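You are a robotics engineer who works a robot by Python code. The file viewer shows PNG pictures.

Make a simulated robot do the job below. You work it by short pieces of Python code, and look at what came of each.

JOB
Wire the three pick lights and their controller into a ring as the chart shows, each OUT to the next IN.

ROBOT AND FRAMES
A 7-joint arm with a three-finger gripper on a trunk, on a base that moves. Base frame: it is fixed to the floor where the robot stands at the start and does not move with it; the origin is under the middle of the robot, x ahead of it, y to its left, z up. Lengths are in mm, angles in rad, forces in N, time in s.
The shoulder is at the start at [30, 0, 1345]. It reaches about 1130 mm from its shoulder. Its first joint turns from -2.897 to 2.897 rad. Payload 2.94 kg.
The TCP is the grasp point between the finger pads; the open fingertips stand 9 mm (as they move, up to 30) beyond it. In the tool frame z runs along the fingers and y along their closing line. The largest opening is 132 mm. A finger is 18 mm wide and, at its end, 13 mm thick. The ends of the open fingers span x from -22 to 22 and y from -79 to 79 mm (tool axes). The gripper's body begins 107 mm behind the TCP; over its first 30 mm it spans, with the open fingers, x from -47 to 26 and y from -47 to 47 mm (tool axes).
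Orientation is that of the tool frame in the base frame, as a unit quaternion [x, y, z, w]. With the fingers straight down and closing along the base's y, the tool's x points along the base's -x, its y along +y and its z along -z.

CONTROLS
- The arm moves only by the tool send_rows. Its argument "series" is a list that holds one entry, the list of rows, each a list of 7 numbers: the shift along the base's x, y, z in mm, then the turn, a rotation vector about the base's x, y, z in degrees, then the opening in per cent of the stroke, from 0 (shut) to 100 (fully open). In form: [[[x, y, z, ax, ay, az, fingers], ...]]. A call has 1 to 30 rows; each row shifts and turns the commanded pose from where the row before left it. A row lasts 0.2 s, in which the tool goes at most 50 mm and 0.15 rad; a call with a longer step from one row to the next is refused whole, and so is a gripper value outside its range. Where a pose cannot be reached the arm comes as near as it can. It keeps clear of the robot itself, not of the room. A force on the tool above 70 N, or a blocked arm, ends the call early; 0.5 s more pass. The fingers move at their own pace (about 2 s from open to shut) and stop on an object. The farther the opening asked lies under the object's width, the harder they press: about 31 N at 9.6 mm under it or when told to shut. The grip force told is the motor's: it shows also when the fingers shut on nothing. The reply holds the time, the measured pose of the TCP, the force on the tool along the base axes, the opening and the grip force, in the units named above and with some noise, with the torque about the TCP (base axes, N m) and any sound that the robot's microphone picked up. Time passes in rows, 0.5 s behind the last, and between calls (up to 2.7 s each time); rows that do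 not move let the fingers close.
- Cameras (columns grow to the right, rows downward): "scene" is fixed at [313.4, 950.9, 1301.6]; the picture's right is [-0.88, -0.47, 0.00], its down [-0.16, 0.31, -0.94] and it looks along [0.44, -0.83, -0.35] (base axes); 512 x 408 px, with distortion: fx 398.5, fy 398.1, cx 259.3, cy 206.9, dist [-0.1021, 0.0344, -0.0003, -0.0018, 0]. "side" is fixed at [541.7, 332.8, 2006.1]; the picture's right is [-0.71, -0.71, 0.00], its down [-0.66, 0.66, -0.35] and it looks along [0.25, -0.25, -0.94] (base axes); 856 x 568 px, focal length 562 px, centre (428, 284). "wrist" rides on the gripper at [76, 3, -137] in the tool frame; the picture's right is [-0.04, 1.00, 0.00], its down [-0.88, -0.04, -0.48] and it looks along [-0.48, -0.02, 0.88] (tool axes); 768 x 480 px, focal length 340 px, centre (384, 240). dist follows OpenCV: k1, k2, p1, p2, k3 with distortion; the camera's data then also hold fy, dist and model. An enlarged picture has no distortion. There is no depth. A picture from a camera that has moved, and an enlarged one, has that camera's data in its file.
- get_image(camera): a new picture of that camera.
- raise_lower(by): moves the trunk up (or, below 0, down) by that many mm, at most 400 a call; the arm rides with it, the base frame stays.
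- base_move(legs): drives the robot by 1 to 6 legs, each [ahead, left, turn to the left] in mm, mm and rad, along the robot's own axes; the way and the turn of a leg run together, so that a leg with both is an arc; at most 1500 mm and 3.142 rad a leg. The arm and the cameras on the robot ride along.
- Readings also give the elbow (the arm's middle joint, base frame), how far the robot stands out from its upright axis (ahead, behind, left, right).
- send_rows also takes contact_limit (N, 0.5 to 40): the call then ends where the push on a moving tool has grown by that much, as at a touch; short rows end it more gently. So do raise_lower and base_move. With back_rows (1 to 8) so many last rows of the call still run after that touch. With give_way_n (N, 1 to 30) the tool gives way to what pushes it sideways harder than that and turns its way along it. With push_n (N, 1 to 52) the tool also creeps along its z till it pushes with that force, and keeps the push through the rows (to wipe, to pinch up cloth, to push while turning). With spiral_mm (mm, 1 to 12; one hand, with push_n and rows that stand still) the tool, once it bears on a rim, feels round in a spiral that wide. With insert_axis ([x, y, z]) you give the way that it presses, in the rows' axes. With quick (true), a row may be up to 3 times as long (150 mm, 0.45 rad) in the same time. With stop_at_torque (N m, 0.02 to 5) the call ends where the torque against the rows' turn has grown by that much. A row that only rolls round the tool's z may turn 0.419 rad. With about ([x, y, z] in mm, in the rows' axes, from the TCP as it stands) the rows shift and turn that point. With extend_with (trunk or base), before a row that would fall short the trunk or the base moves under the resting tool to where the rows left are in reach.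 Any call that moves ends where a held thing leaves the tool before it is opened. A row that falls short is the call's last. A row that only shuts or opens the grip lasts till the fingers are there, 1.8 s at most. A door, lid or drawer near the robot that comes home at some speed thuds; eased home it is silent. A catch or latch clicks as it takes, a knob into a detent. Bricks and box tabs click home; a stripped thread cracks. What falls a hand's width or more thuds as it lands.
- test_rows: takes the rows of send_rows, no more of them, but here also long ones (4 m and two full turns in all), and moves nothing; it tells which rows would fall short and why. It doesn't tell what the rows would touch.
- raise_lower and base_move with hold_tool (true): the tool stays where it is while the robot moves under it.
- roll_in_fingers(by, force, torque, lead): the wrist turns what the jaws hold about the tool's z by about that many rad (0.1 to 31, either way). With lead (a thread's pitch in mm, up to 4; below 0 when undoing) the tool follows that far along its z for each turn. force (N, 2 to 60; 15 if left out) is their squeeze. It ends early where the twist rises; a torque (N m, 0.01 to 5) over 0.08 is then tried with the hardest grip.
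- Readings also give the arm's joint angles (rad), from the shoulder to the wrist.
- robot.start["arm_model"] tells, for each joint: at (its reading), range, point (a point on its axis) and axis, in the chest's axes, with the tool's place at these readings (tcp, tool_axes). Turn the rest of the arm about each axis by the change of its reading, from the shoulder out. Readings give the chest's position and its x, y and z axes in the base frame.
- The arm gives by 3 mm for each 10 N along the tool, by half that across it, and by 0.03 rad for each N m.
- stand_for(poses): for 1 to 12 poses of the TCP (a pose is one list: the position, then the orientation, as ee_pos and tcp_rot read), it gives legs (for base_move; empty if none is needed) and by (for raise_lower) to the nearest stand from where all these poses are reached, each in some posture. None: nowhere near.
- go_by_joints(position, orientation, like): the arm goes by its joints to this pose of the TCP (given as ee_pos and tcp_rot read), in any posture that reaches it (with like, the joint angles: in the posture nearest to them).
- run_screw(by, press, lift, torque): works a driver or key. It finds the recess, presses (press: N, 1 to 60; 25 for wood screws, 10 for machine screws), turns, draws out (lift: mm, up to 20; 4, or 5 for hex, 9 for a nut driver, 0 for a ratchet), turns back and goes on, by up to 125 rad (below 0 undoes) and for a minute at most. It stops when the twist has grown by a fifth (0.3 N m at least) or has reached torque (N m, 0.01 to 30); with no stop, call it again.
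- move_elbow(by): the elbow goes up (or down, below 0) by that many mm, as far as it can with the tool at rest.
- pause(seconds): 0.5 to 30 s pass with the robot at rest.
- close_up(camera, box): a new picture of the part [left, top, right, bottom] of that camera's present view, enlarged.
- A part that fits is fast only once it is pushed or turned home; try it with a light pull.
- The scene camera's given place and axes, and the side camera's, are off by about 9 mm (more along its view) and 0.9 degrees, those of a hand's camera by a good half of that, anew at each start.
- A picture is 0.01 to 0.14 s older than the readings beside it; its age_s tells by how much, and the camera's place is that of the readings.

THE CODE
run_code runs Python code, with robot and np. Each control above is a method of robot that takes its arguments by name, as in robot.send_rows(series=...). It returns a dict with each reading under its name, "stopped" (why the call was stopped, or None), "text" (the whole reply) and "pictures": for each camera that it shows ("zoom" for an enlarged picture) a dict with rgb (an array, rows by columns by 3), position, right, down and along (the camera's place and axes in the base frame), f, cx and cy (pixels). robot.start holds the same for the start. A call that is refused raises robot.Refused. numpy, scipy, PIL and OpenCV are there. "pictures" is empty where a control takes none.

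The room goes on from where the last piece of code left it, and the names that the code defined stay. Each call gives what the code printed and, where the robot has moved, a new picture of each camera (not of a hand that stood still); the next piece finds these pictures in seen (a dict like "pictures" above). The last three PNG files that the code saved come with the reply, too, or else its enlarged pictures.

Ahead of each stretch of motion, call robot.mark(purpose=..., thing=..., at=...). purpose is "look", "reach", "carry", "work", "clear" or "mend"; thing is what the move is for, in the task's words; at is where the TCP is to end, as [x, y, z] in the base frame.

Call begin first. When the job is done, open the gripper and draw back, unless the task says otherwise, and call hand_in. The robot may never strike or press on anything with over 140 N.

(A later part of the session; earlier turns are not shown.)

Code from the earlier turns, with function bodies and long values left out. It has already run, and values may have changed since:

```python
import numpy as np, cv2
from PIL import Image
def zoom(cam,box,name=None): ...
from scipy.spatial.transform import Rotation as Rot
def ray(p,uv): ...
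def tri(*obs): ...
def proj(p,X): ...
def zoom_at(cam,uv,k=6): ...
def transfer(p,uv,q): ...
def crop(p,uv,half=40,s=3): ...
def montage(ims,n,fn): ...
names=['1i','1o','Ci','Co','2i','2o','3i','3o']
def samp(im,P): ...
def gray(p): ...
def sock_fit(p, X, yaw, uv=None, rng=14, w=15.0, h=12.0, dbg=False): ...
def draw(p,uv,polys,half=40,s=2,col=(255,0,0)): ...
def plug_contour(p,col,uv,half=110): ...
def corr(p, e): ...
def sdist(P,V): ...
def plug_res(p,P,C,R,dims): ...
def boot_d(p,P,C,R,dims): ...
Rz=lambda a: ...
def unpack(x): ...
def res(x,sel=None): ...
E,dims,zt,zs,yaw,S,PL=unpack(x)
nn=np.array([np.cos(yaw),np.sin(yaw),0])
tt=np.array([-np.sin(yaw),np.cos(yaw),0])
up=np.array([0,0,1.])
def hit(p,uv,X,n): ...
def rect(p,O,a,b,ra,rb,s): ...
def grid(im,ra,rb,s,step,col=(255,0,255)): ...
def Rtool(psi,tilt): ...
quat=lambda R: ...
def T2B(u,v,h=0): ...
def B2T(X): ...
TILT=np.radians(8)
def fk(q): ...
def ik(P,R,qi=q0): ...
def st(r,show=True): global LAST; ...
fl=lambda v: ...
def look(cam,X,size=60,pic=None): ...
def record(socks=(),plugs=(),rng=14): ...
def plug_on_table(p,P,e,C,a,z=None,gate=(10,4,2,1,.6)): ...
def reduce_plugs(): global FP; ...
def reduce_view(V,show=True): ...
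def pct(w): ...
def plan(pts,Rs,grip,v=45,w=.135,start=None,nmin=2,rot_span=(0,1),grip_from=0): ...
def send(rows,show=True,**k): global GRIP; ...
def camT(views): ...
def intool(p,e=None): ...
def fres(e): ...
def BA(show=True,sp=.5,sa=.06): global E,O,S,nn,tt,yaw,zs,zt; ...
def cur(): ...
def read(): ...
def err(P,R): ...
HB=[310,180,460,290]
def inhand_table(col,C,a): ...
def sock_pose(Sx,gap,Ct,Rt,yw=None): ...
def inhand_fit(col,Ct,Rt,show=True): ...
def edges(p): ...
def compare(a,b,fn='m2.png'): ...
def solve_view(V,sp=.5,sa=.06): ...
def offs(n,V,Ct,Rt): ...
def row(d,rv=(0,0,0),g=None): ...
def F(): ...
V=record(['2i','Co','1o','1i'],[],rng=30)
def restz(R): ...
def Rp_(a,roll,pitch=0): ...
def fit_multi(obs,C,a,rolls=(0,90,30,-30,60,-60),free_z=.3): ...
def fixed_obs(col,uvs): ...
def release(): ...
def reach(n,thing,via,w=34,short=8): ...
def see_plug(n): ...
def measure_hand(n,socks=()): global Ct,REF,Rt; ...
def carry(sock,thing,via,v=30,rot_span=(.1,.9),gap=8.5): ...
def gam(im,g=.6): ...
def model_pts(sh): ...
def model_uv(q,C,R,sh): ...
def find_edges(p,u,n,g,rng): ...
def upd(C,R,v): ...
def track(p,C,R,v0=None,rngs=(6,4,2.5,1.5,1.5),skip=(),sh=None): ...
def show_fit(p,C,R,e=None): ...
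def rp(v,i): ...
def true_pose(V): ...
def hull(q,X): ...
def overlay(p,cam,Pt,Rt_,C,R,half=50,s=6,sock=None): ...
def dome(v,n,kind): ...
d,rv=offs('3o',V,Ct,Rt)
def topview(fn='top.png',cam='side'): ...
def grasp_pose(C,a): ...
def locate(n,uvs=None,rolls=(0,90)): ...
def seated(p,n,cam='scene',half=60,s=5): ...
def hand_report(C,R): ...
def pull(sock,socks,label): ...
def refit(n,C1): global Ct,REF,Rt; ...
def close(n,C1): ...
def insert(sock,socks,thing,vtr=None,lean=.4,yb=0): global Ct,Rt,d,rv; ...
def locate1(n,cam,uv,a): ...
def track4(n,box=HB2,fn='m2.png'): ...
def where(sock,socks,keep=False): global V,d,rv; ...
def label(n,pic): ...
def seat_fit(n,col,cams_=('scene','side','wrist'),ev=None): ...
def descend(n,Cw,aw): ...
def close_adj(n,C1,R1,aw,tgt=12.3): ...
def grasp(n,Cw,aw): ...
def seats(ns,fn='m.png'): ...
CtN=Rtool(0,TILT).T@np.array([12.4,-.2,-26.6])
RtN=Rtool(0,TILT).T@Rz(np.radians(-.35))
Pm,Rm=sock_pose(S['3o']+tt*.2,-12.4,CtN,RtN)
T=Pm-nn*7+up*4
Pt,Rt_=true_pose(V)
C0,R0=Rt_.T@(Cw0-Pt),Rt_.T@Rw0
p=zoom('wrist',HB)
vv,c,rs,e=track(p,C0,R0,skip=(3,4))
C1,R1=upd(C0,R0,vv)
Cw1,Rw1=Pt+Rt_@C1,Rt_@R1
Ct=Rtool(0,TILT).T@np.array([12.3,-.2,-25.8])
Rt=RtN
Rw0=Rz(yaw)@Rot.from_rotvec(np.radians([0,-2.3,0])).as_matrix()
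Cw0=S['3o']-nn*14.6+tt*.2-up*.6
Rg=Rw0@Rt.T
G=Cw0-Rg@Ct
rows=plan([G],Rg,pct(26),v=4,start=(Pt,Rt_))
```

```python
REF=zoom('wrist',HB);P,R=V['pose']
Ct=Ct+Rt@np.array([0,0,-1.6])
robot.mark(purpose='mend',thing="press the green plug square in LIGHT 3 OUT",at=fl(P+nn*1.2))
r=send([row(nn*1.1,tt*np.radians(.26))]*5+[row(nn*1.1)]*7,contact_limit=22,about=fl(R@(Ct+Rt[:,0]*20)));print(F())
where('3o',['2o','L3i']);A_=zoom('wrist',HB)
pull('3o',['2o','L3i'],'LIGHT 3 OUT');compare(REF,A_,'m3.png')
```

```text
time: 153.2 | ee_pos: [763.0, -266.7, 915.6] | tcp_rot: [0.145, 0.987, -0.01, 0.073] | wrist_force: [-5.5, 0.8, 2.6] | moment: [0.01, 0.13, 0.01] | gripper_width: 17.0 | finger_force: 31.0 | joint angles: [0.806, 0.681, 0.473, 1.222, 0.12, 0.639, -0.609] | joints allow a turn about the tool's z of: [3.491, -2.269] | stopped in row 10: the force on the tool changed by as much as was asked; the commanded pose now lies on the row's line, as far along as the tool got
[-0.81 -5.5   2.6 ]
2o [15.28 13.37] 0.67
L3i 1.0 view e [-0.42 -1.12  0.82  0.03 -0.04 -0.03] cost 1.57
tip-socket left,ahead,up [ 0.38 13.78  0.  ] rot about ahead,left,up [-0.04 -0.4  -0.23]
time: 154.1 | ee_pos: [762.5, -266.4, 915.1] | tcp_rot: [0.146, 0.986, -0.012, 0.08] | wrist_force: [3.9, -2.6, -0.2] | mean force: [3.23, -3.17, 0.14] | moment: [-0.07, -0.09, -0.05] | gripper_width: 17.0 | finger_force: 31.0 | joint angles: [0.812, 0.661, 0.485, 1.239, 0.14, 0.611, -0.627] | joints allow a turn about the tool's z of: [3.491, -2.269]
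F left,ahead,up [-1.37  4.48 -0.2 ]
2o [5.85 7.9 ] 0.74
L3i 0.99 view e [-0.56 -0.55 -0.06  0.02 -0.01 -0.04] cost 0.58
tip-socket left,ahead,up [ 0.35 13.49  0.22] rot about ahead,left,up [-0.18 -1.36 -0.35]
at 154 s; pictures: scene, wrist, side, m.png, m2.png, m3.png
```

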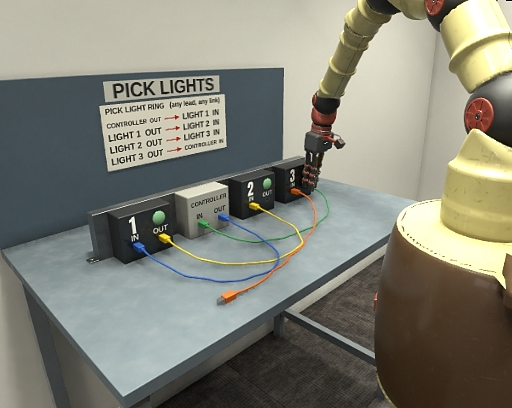

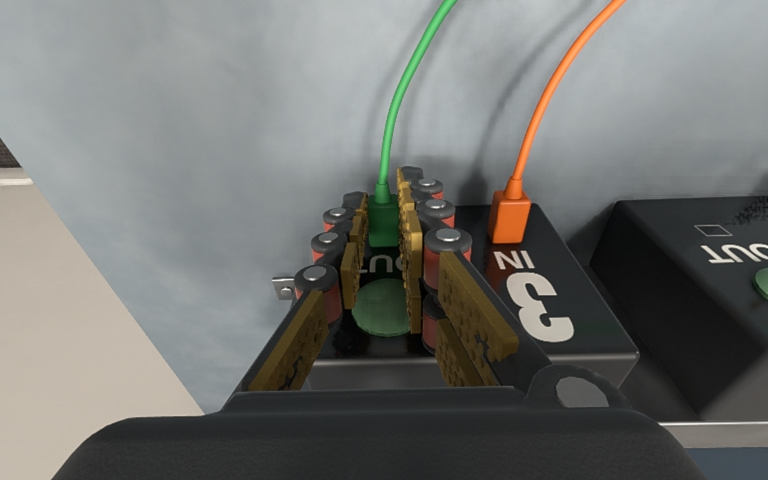

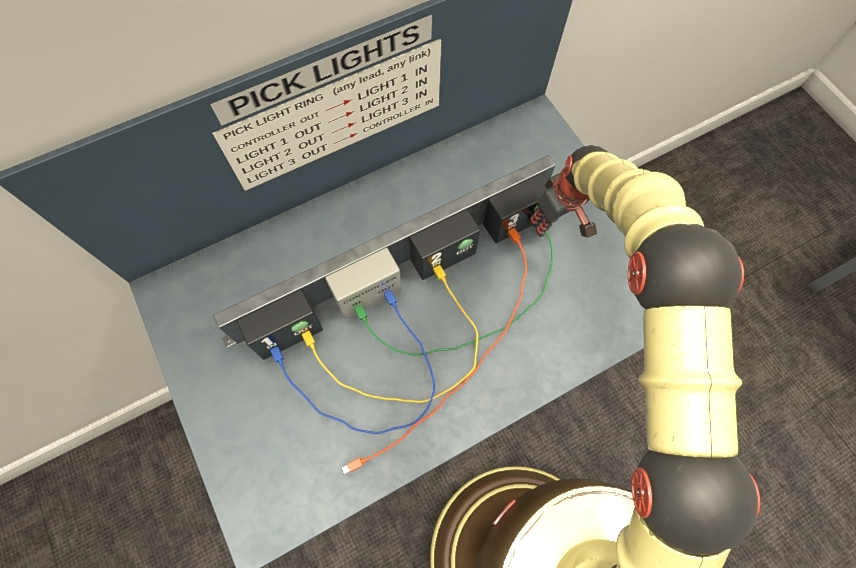

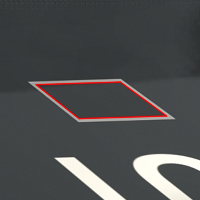

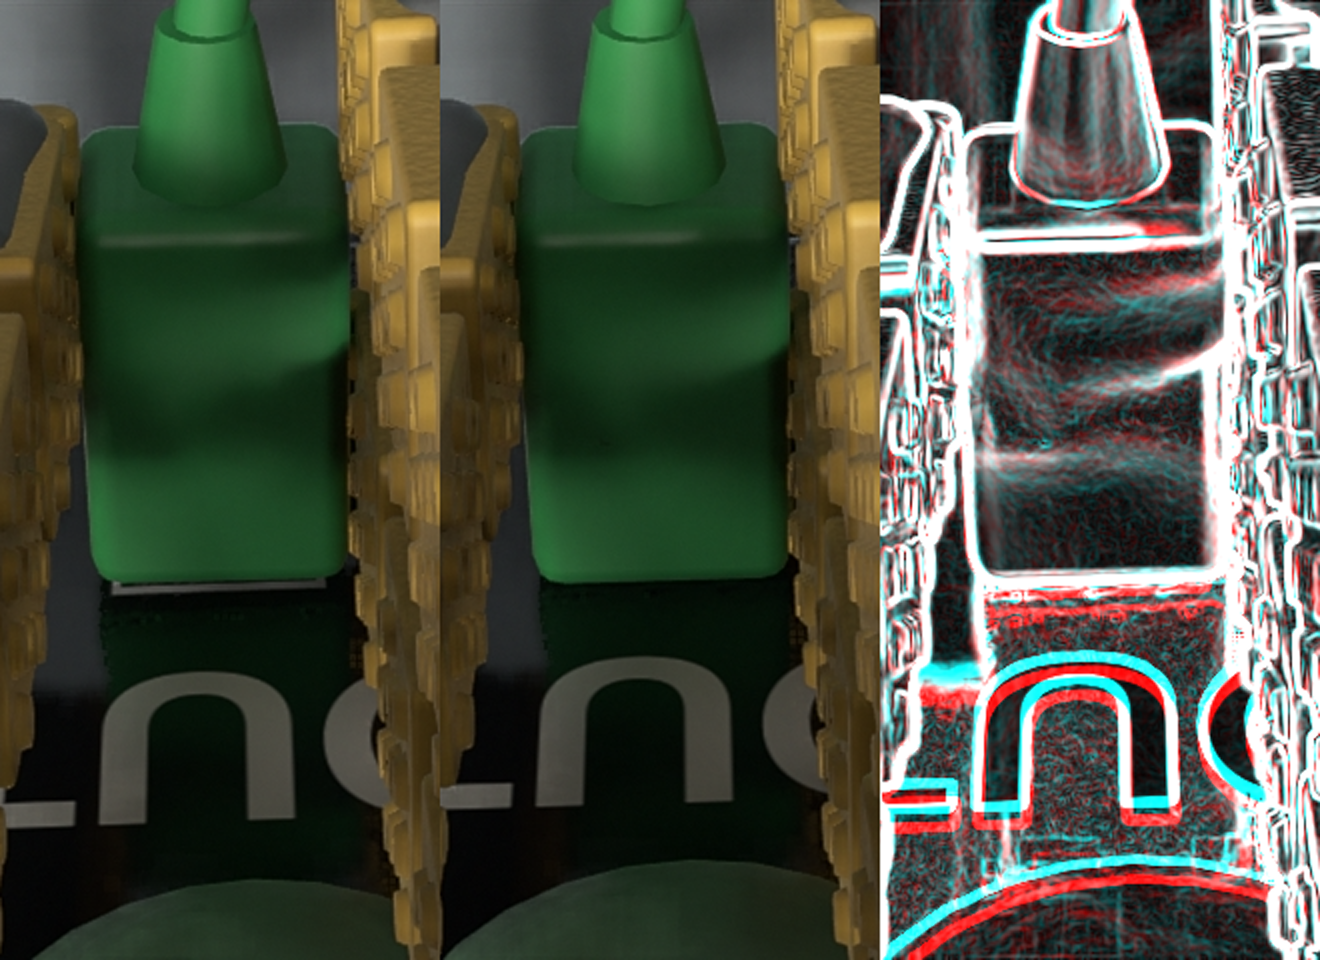

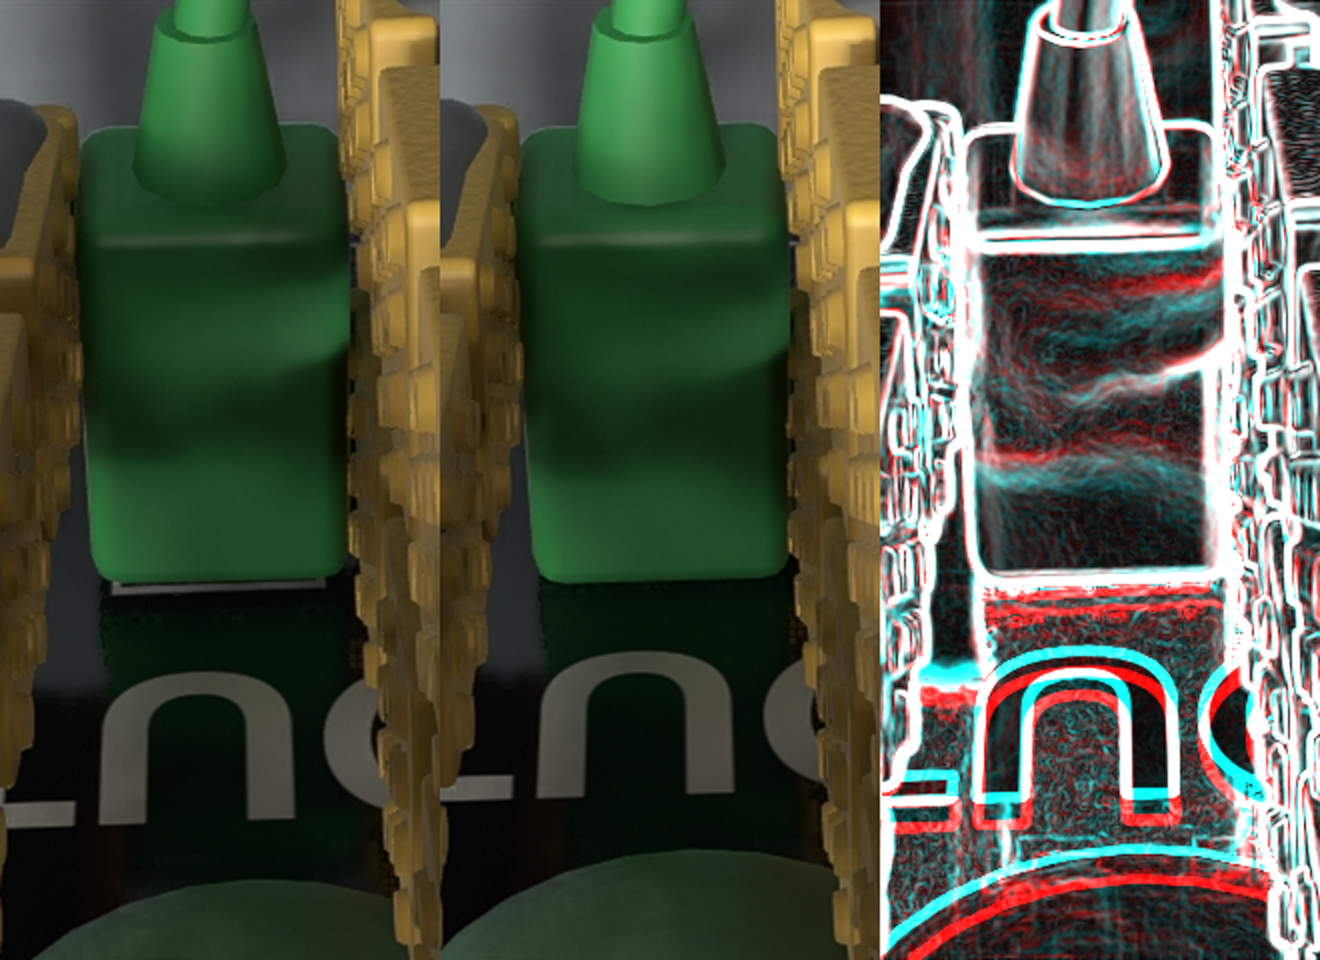

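```python
b=locate('oL',{'scene':(229,296),'side':(353,466)})
if abs(np.degrees(b[3][3]))<8:
    release()
    C,a=reach('oL',"orange lead's left plug",[T2B(285,-85,126),T2B(40,-205,140),T2B(-190,-292,122)],w=32,short=10)
    C1,R1,Cw,aw=track4('oL');print(Cw,PL['oL'])
```

```text
0 0.122 290 [-276.13 -280.14    6.86] [71.76  0.   -0.8 ] -0.27
90 0.154 287 [-276.11 -280.15    6.88] [ 71.76 104.03  -1.16] -2.92
time: 156.8 | ee_pos: [743.9, -260.2, 946.4] | tcp_rot: [0.145, 0.986, -0.013, 0.079] | wrist_force: [-0.2, -1.1, -1.0] | moment: [0.01, 0.01, 0.02] | gripper_width: 34.1 | finger_force: 0.1 | joint angles: [0.826, 0.579, 0.49, 1.302, 0.138, 0.63, -0.639] | joints allow a turn about the tool's z of: [3.491, -2.269]
25 every row is in reach
time: 162.9 | ee_pos: [685.6, 365.9, 890.4] | tcp_rot: [-0.584, 0.809, 0.042, 0.053] | wrist_force: [-0.5, 0.4, -0.6] | moment: [-0.01, -0.01, 0.0] | gripper_width: 31.3 | finger_force: 0.0 | joint angles: [-0.215, 0.148, 0.862, 1.773, 0.403, 0.312, -1.417] | joints allow a turn about the tool's z of: [4.712, -1.745]
  err [-2.45  0.69 -1.08] [-0.1   0.36 -0.14]  read-cam [ 1.54  0.18 -0.23]
oL moved [-1.38  0.98  0.  ] -0.31 fit 0.103 0.02
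edge fit [ 0.08 -0.01  0.11 -0.  ] 3.6
[688.88 377.39 855.22] (array([688.85, 377.32, 855.11]), np.float64(1.2470367112212226))
at 163 s; pictures: scene, wrist, side, m3.png, m.png, m2.png
```

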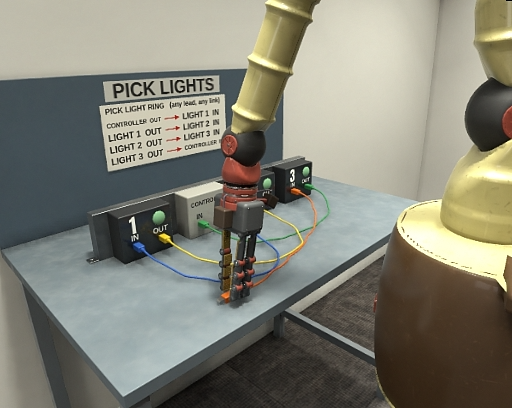

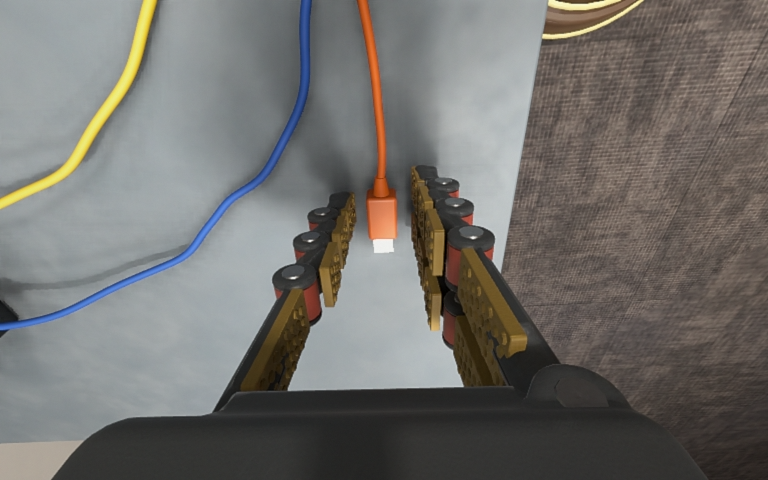

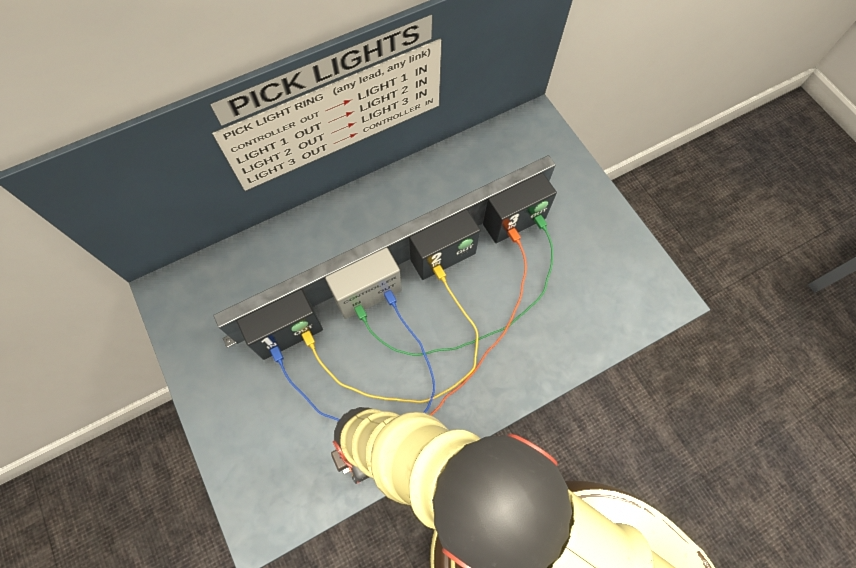

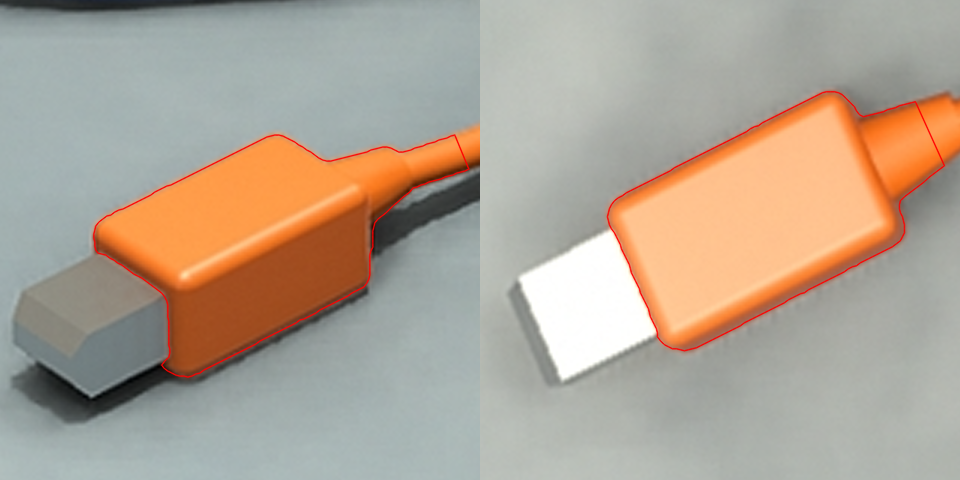

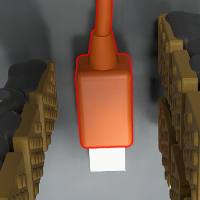

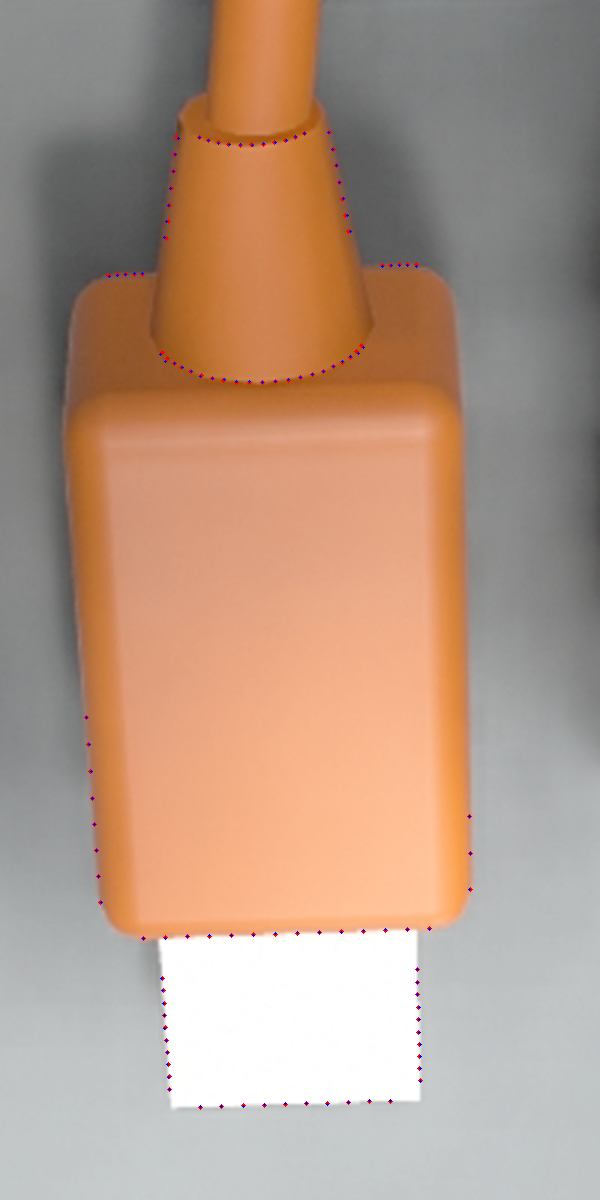

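```python
Cw,aw,C1,R1=grasp('oL',Cw,aw)
seats(['1i','1o','Ci','Co','2i','3o'],'m.png')
p=zoom('scene',[255,215,325,285]);p2=zoom('side',[410,320,530,410])
Image.fromarray(np.hstack([p['rgb'][:400],cv2.resize(p2['rgb'],(603,400))])).save('m3.png')
```

```text
time: 163.8 | ee_pos: [687.7, 365.0, 881.7] | tcp_rot: [-0.584, 0.809, 0.042, 0.053] | wrist_force: [-0.4, 0.3, 1.2] | moment: [-0.05, 0.03, 0.01] | gripper_width: 27.4 | finger_force: 0.1 | joint angles: [-0.215, 0.166, 0.871, 1.758, 0.408, 0.304, -1.422] | joints allow a turn about the tool's z of: [4.712, -1.745]
edge fit [-0.09 -1.2   0.38  0.07] 4.0
in hand [-8.19 -0.06 28.46] fwd 11.98 below 27.08 rot [-0.35 -0.18 -0.16]
time: 165.0 | ee_pos: [687.2, 366.4, 882.6] | tcp_rot: [-0.584, 0.809, 0.041, 0.055] | wrist_force: [0.1, -0.2, 0.1] | mean force: [0.06, -0.1, 1.39] | moment: [0.0, 0.03, 0.04] | gripper_width: 17.3 | finger_force: 31.0 | joint angles: [-0.215, 0.159, 0.88, 1.756, 0.424, 0.297, -1.438] | joints allow a turn about the tool's z of: [4.712, -1.745]
cost 4.9
in hand [-7.54 -0.12 27.74] fwd 11.33 below 26.43 rot [-0.06  0.    0.09]
1i b depth 13.85 shift/turn [ 0.37  0.   -0.25 -1.39 -2.29  0.31]
1o y depth 12.95 shift/turn [-0.55 -0.22 -0.19 -3.12 -1.16  0.22]
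Ci g depth 13.28 shift/turn [-0.21 -0.1   0.04  0.34 -0.6   0.45]
Co b depth 13.02 shift/turn [-0.29  0.01 -0.36 -1.62 -6.8   0.06]
2i y depth 13.54 shift/turn [ 0.04  0.01  0.16  2.33 -0.57  0.33]
3o g depth 13.49 shift/turn [ 0.02  0.42  0.13 -1.23 -2.32  0.04]
at 165 s; pictures: scene, wrist, side, m2.png, m.png, m3.png
```

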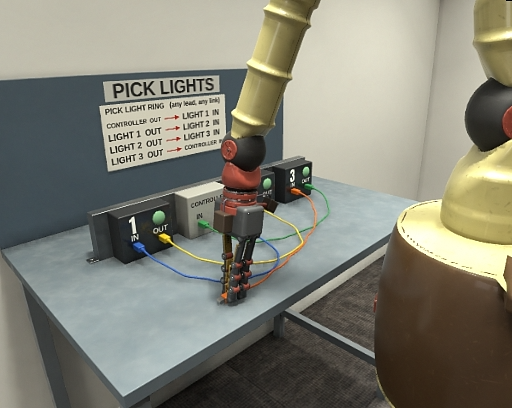

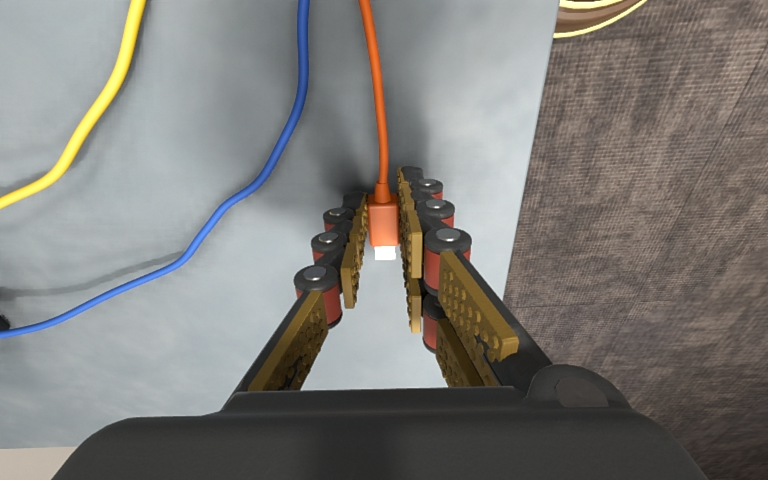

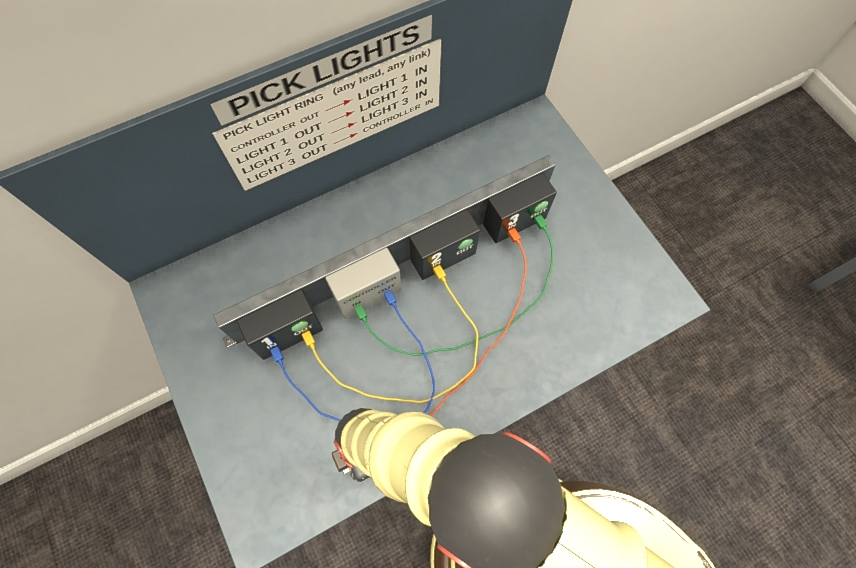

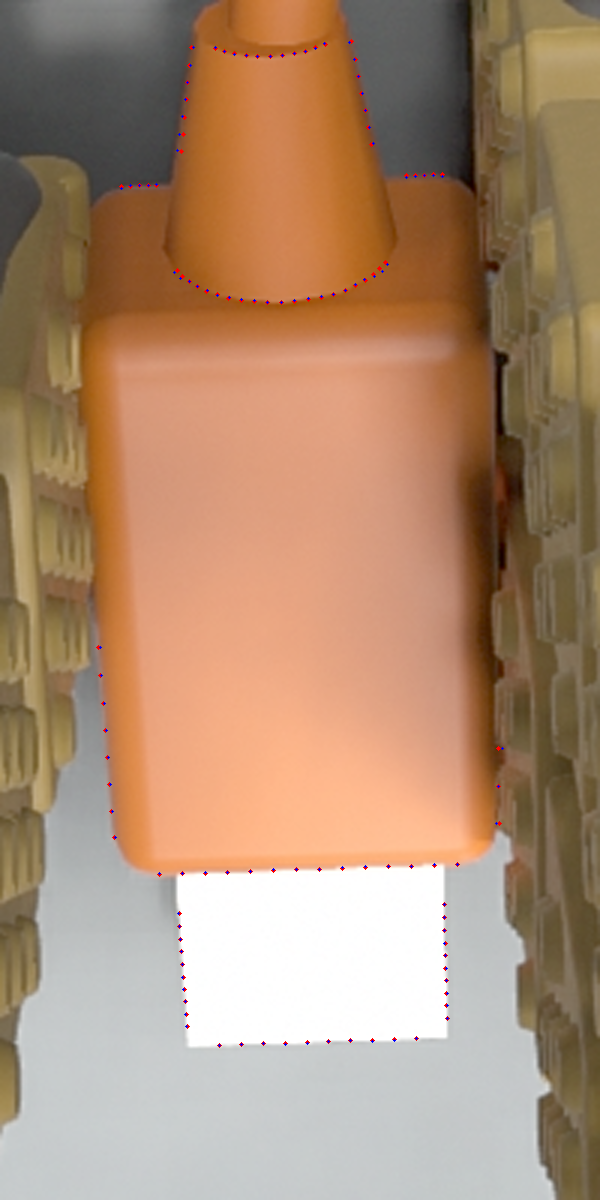

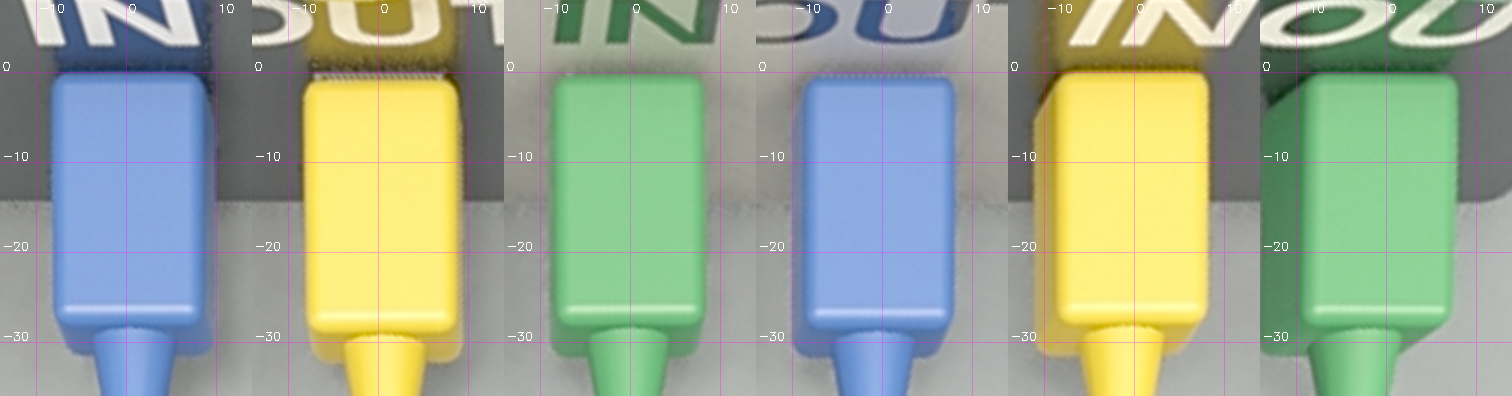

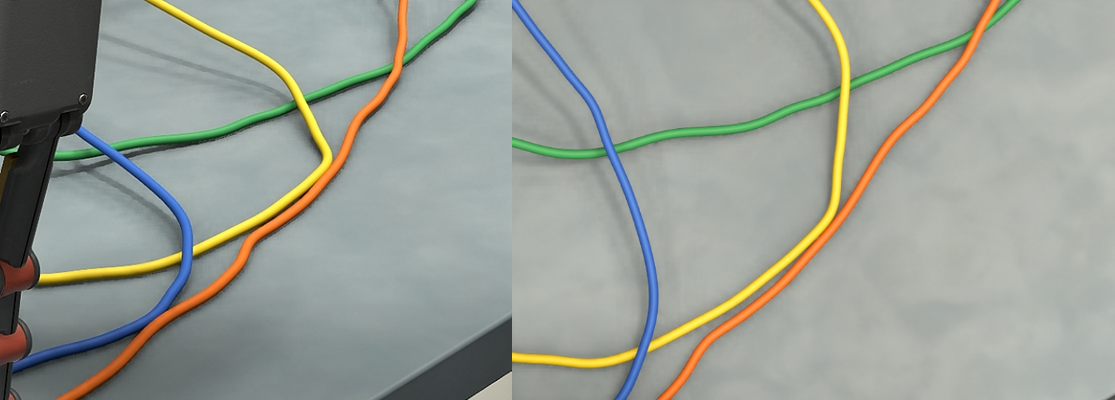

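```python
carry('2o',"orange lead's left plug to LIGHT 2 OUT",[T2B(-257,-276,72),T2B(-205,-235,125),T2B(-60,-148,145),T2B(70,-95,126),T2B(121,-72,93)],v=32,rot_span=(.05,.8))
where('2o',['2o','L3i','LCo'])
vt=track(zoom('wrist',HB),Ct,Rt);print(vt[:3])
```

```text
22 every row is in reach
time: 170.6 | ee_pos: [797.8, -77.5, 914.1] | tcp_rot: [0.144, 0.987, -0.008, 0.067] | wrist_force: [0.4, -0.1, -0.1] | moment: [0.03, 0.03, 0.01] | gripper_width: 17.3 | finger_force: 30.5 | joint angles: [0.543, 0.475, 0.593, 1.459, 0.082, 0.483, -0.323] | joints allow a turn about the tool's z of: [3.316, -2.618]
  err [ 1.45 -0.07  0.63] [0.03 0.2  0.25]  read-cam [-0.72  2.1  -0.75]
2o [-2.95 13.9 ] 0.99
L3i 1.0 LCo 0.87 view e [-0.08 -1.12  0.54  0.07  0.11  0.08] cost 4.19
tip-socket left,ahead,up [ 0.85 -7.95 -0.75] rot about ahead,left,up [0.11 0.27 0.25]
(array([ 0.58, -0.01, -0.85,  0.43, -0.67,  0.34]), np.float64(5.700153070758273), {0: 0.3, 1: 0.1, 2: -0.02, 3: -0.26, 4: 0.07, 5: -0.09, 6: 0.12, 7: -0.45})
at 171 s; pictures: scene, wrist, side, m.png, m2.png
```

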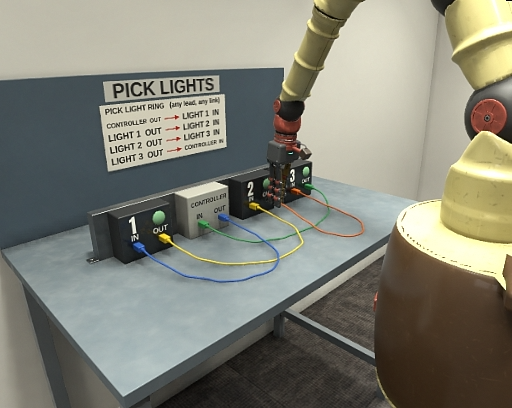

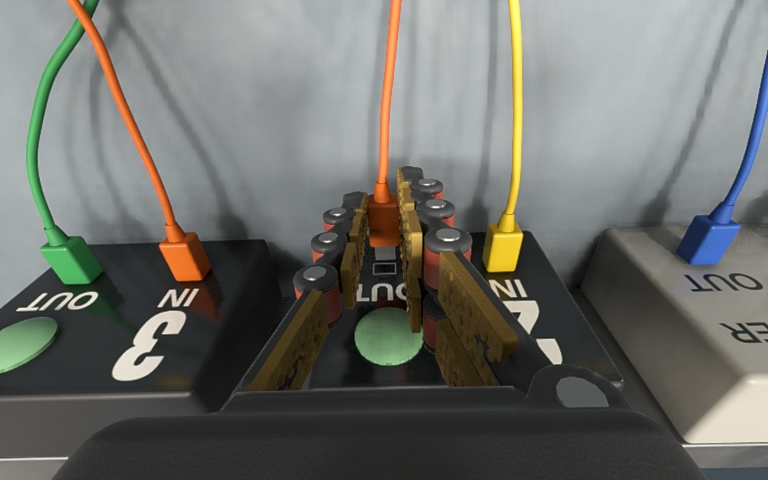

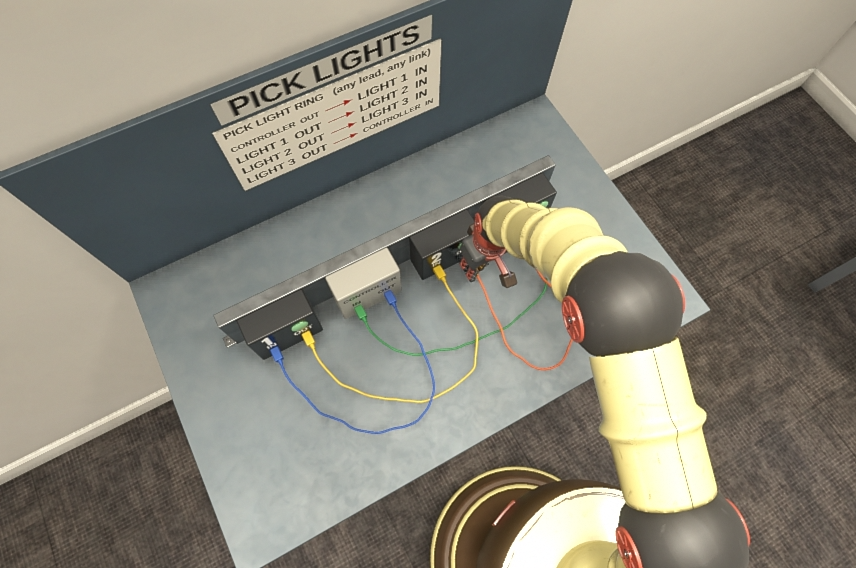

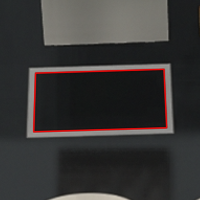

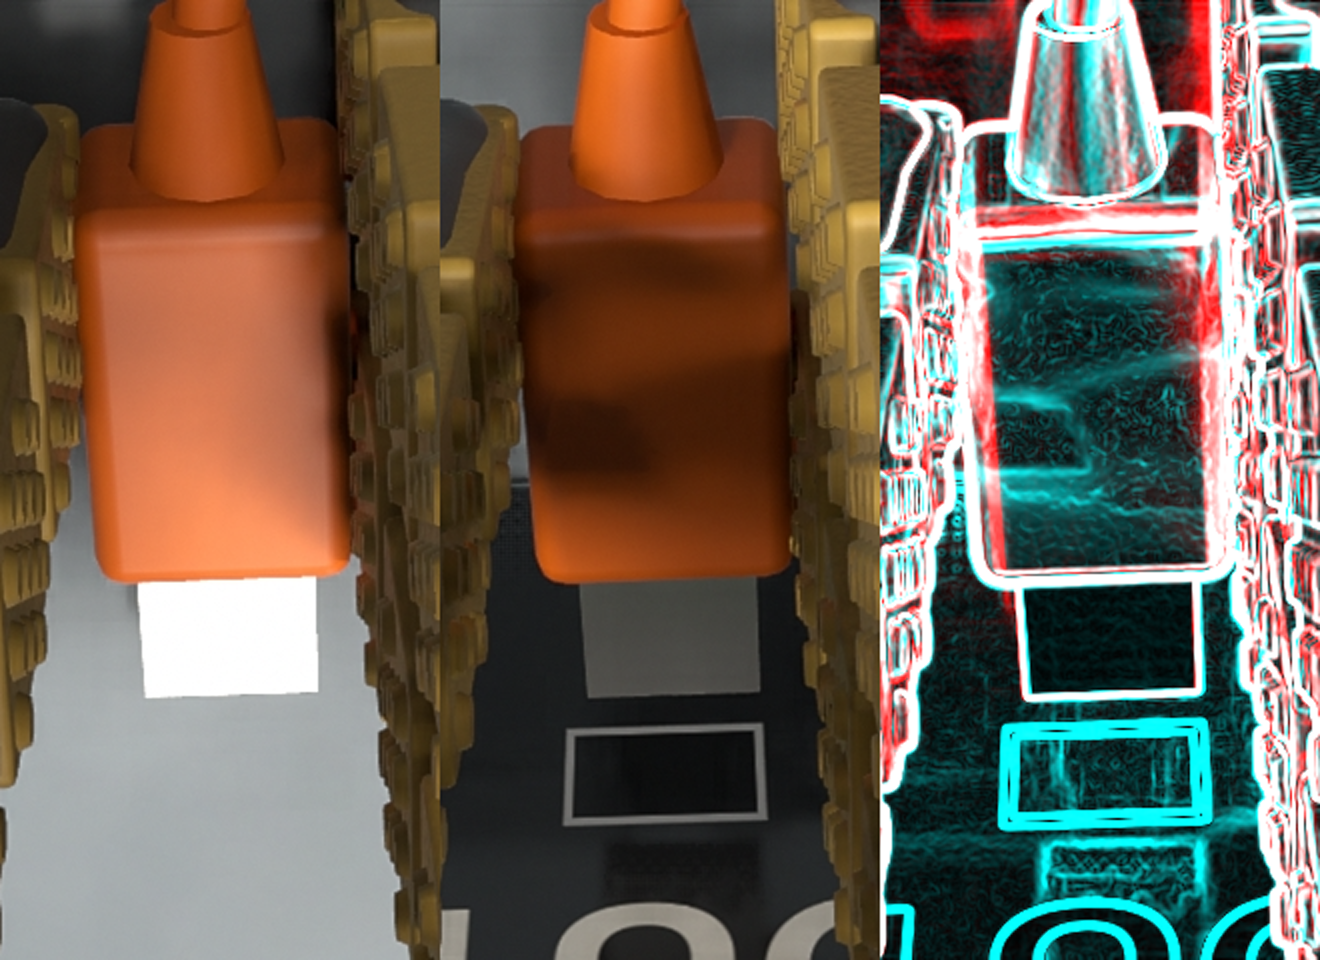

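```python
mk=['L2i','L3i','L3o']
ok=insert('2o',mk,"orange lead's plug into LIGHT 2 OUT",vt[0]*[.3,1,.3,0,0,1],lean=1.0,yb=1.3);print(ok)
if ok and d@nn>12.4: pull('2o',mk,'LIGHT 2 OUT')
```

```text
tip-socket left,ahead,up [ 1.01 -7.77 -1.01] rot about ahead,left,up [0.11 0.27 0.6 ]
time: 172.6 | ee_pos: [811.8, -84.7, 913.6] | tcp_rot: [0.138, 0.988, -0.008, 0.075] | wrist_force: [-3.5, 0.7, -2.4] | moment: [0.04, 0.12, -0.02] | gripper_width: 17.3 | finger_force: 31.0 | joint angles: [0.541, 0.497, 0.583, 1.428, 0.093, 0.487, -0.344] | joints allow a turn about the tool's z of: [3.316, -2.618]
F left,ahead,up [-0.34 -3.55 -2.4 ]
L2i 1.0 L3i 0.99 L3o 0.98 view e [ 0.77 -0.31  0.57  0.01  0.02  0.04] cost 0.89
tip-socket left,ahead,up [ 0.48  7.02 -0.01] rot about ahead,left,up [ 0.13 -0.65  1.28]
time: 175.9 | ee_pos: [817.1, -85.4, 913.9] | tcp_rot: [0.136, 0.988, -0.007, 0.071] | wrist_force: [-4.4, -0.2, 0.2] | moment: [0.03, 0.1, 0.0] | gripper_width: 17.3 | finger_force: 31.1 | joint angles: [0.539, 0.515, 0.572, 1.407, 0.087, 0.506, -0.339] | joints allow a turn about the tool's z of: [3.316, -2.618] | heard: snap | stopped in row 14: the force on the tool changed by as much as was asked; the commanded pose now lies on the row's line, as far along as the tool got
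F left,ahead,up [-1.46 -4.16  0.2 ]
L2i 0.99 L3i 1.0 L3o 0.91 view e [-0.41 -1.02  0.12  0.03 -0.04  0.03] cost 1.07
tip-socket left,ahead,up [ 0.3  13.17 -0.03] rot about ahead,left,up [ 0.16 -0.2   1.46]
True
time: 176.8 | ee_pos: [816.7, -85.1, 913.4] | tcp_rot: [0.136, 0.987, -0.012, 0.08] | wrist_force: [1.5, -1.3, 0.5] | mean force: [0.76, -2.73, 0.26] | moment: [-0.03, -0.04, -0.03] | gripper_width: 17.3 | finger_force: 31.2 | joint angles: [0.538, 0.499, 0.583, 1.422, 0.087, 0.476, -0.339] | joints allow a turn about the tool's z of: [3.316, -2.618]
F left,ahead,up [-0.81  1.81  0.5 ]
L2i 0.99 L3i 1.0 L3o 0.94 view e [ 0.46  0.13  1.09 -0.   -0.02  0.03] cost 1.41
tip-socket left,ahead,up [ 0.28 13.08  0.1 ] rot about ahead,left,up [-0.22 -1.35  1.44]
at 177 s; pictures: scene, wrist, side, m2.png
```

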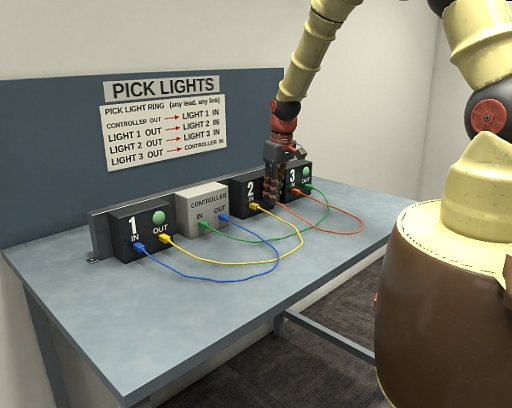

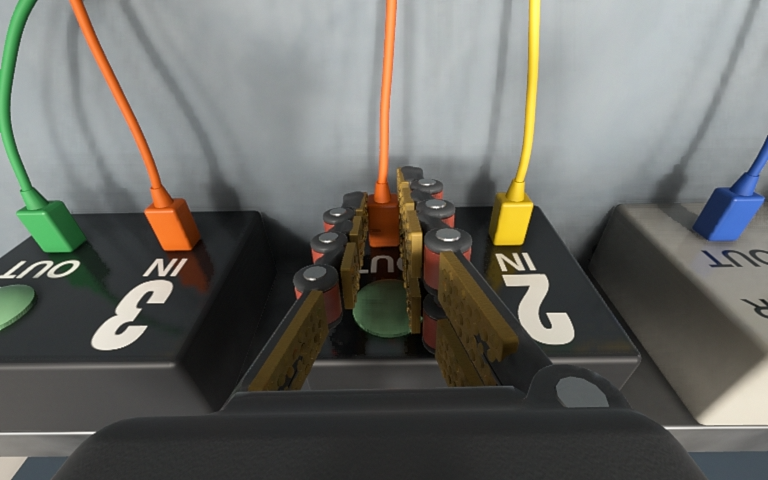

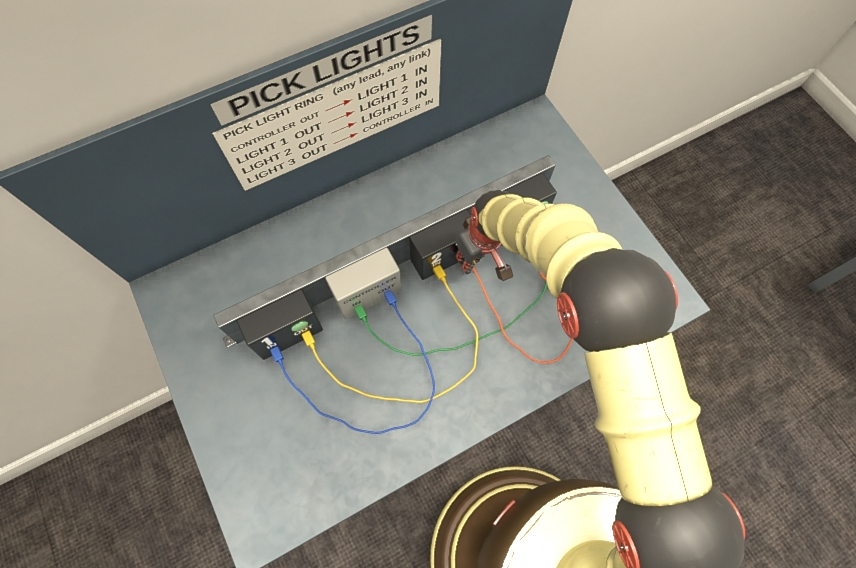

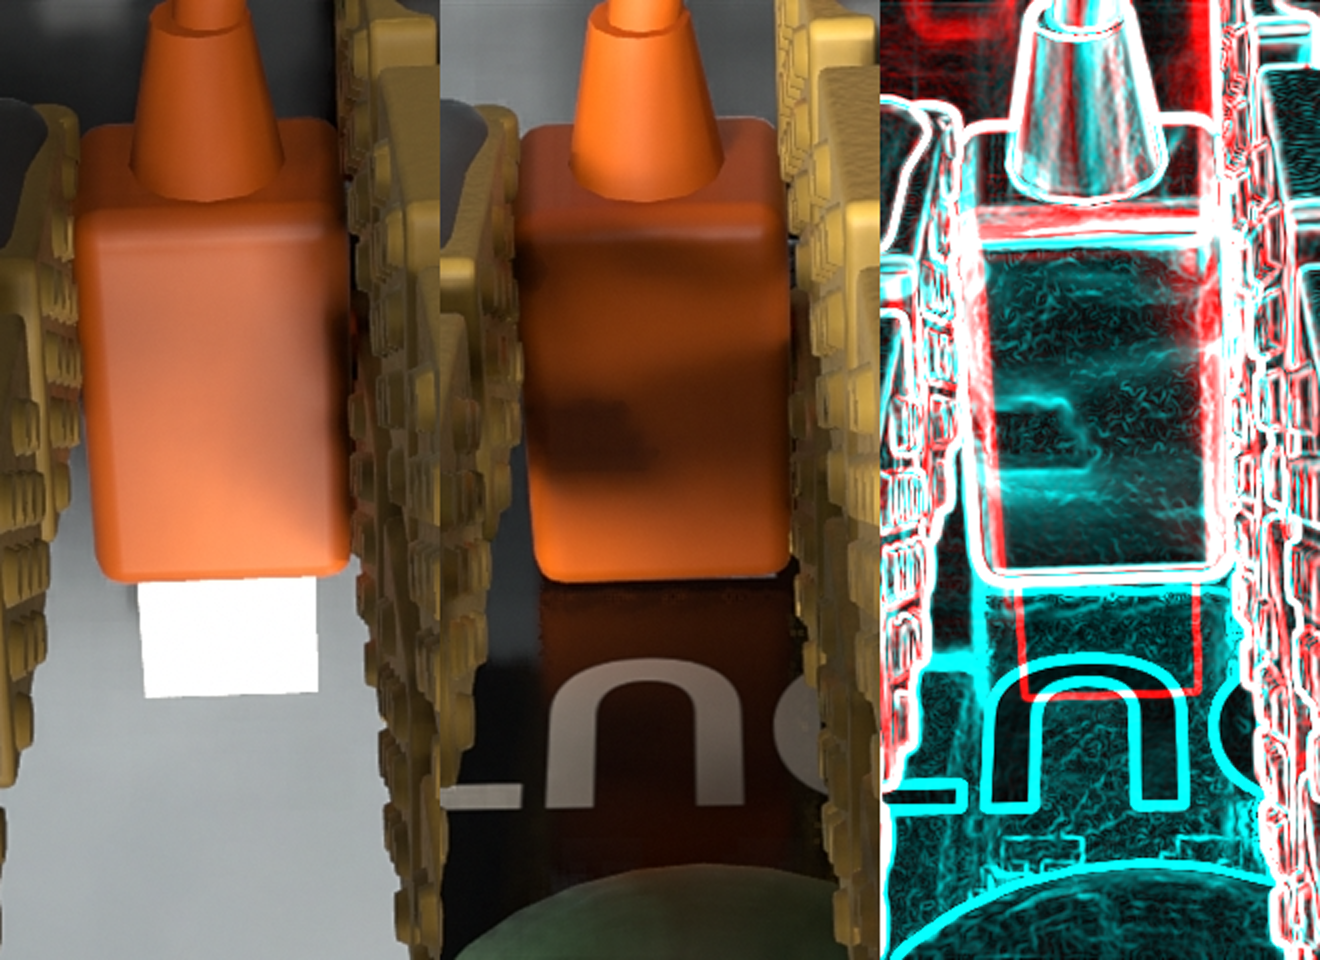

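```python
send([row(-nn*1.6)]+[row([0,0,0])]*2);print(F());where('2o',mk)
if d@nn>12.6:
    release()
    T=T2B(200,-235,290);robot.mark(purpose='clear',thing='the wired ring of pick lights',at=fl(T))
    rows=plan([T2B(140,-85,165),T],Rtool(yaw,0),100,v=40,grip_from=.12)
    print(robot.test_rows(series=[rows])['text'])
    send(rows+[[0,0,0,0,0,0,100]])
    seats(names,'m.png')
    p=zoom('scene',[90,140,380,300]);Image.fromarray(cv2.resize(p['rgb'],None,fx=2.4,fy=2.4,interpolation=cv2.INTER_CUBIC)).save('m2.png')
    p=zoom('side',[220,160,620,450]);Image.fromarray(p['rgb']).save('m3.png')
```

```text
time: 177.5 | ee_pos: [816.6, -85.3, 912.8] | tcp_rot: [0.137, 0.987, -0.012, 0.08] | wrist_force: [6.4, -3.9, -2.2] | mean force: [5.42, -4.04, -1.97] | moment: [-0.06, -0.03, -0.05] | gripper_width: 17.3 | finger_force: 31.6 | joint angles: [0.538, 0.496, 0.586, 1.428, 0.087, 0.469, -0.339] | joints allow a turn about the tool's z of: [3.316, -2.618]
[-1.9   7.25 -2.2 ]
L2i 0.99 L3i 0.99 L3o 0.95 view e [ 0.45  0.14  1.02 -0.   -0.02  0.03] cost 1.26
tip-socket left,ahead,up [ 0.28 13.04  0.12] rot about ahead,left,up [-0.28 -1.46  1.4 ]
time: 180.2 | ee_pos: [797.1, -78.4, 946.5] | tcp_rot: [0.137, 0.987, -0.009, 0.078] | wrist_force: [-0.1, -0.5, 0.9] | moment: [0.01, 0.03, -0.02] | gripper_width: 33.8 | finger_force: 0.0 | joint angles: [0.548, 0.412, 0.585, 1.491, 0.094, 0.503, -0.351] | joints allow a turn about the tool's z of: [3.316, -2.618]
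every row is in reach
time: 183.2 | ee_pos: [596.3, -93.2, 1139.0] | tcp_rot: [0.143, 0.99, 0.0, -0.001] | wrist_force: [0.2, -0.2, -0.5] | moment: [0.02, 0.01, 0.01] | gripper_width: 132.1 | finger_force: 0.0 | joint angles: [0.768, -0.033, 0.478, 1.798, 0.0, 0.897, -0.482] | joints allow a turn about the tool's z of: [3.491, -2.443]
1i b depth 15.59 shift/turn [ 2.11 -0.02 -0.2  -1.03 -2.36 -0.59]
1o y depth 12.96 shift/turn [-0.54 -0.22 -0.2  -3.02 -1.2   0.24]
Ci g depth 13.27 shift/turn [-0.22 -0.11  0.05  0.41 -0.59  0.47]
Co b depth 13.19 shift/turn [-0.3  -0.01 -0.62 -0.75 -1.52 -0.56]
2i y depth 13.7 shift/turn [ 0.21  0.02 -0.09 -0.54 -0.86  1.01]
2o o depth 13.23 shift/turn [-0.25 -0.46 -0.01 -1.19 -1.61  1.57]
3i o depth 13.68 shift/turn [ 0.19  0.26  0.03 -1.56 -1.61  1.09]
3o g depth 13.51 shift/turn [ 0.03  0.41  0.12 -1.31 -2.51  0.13]
at 183 s; pictures: scene, wrist, side, m.png, m2.png, m3.png
```

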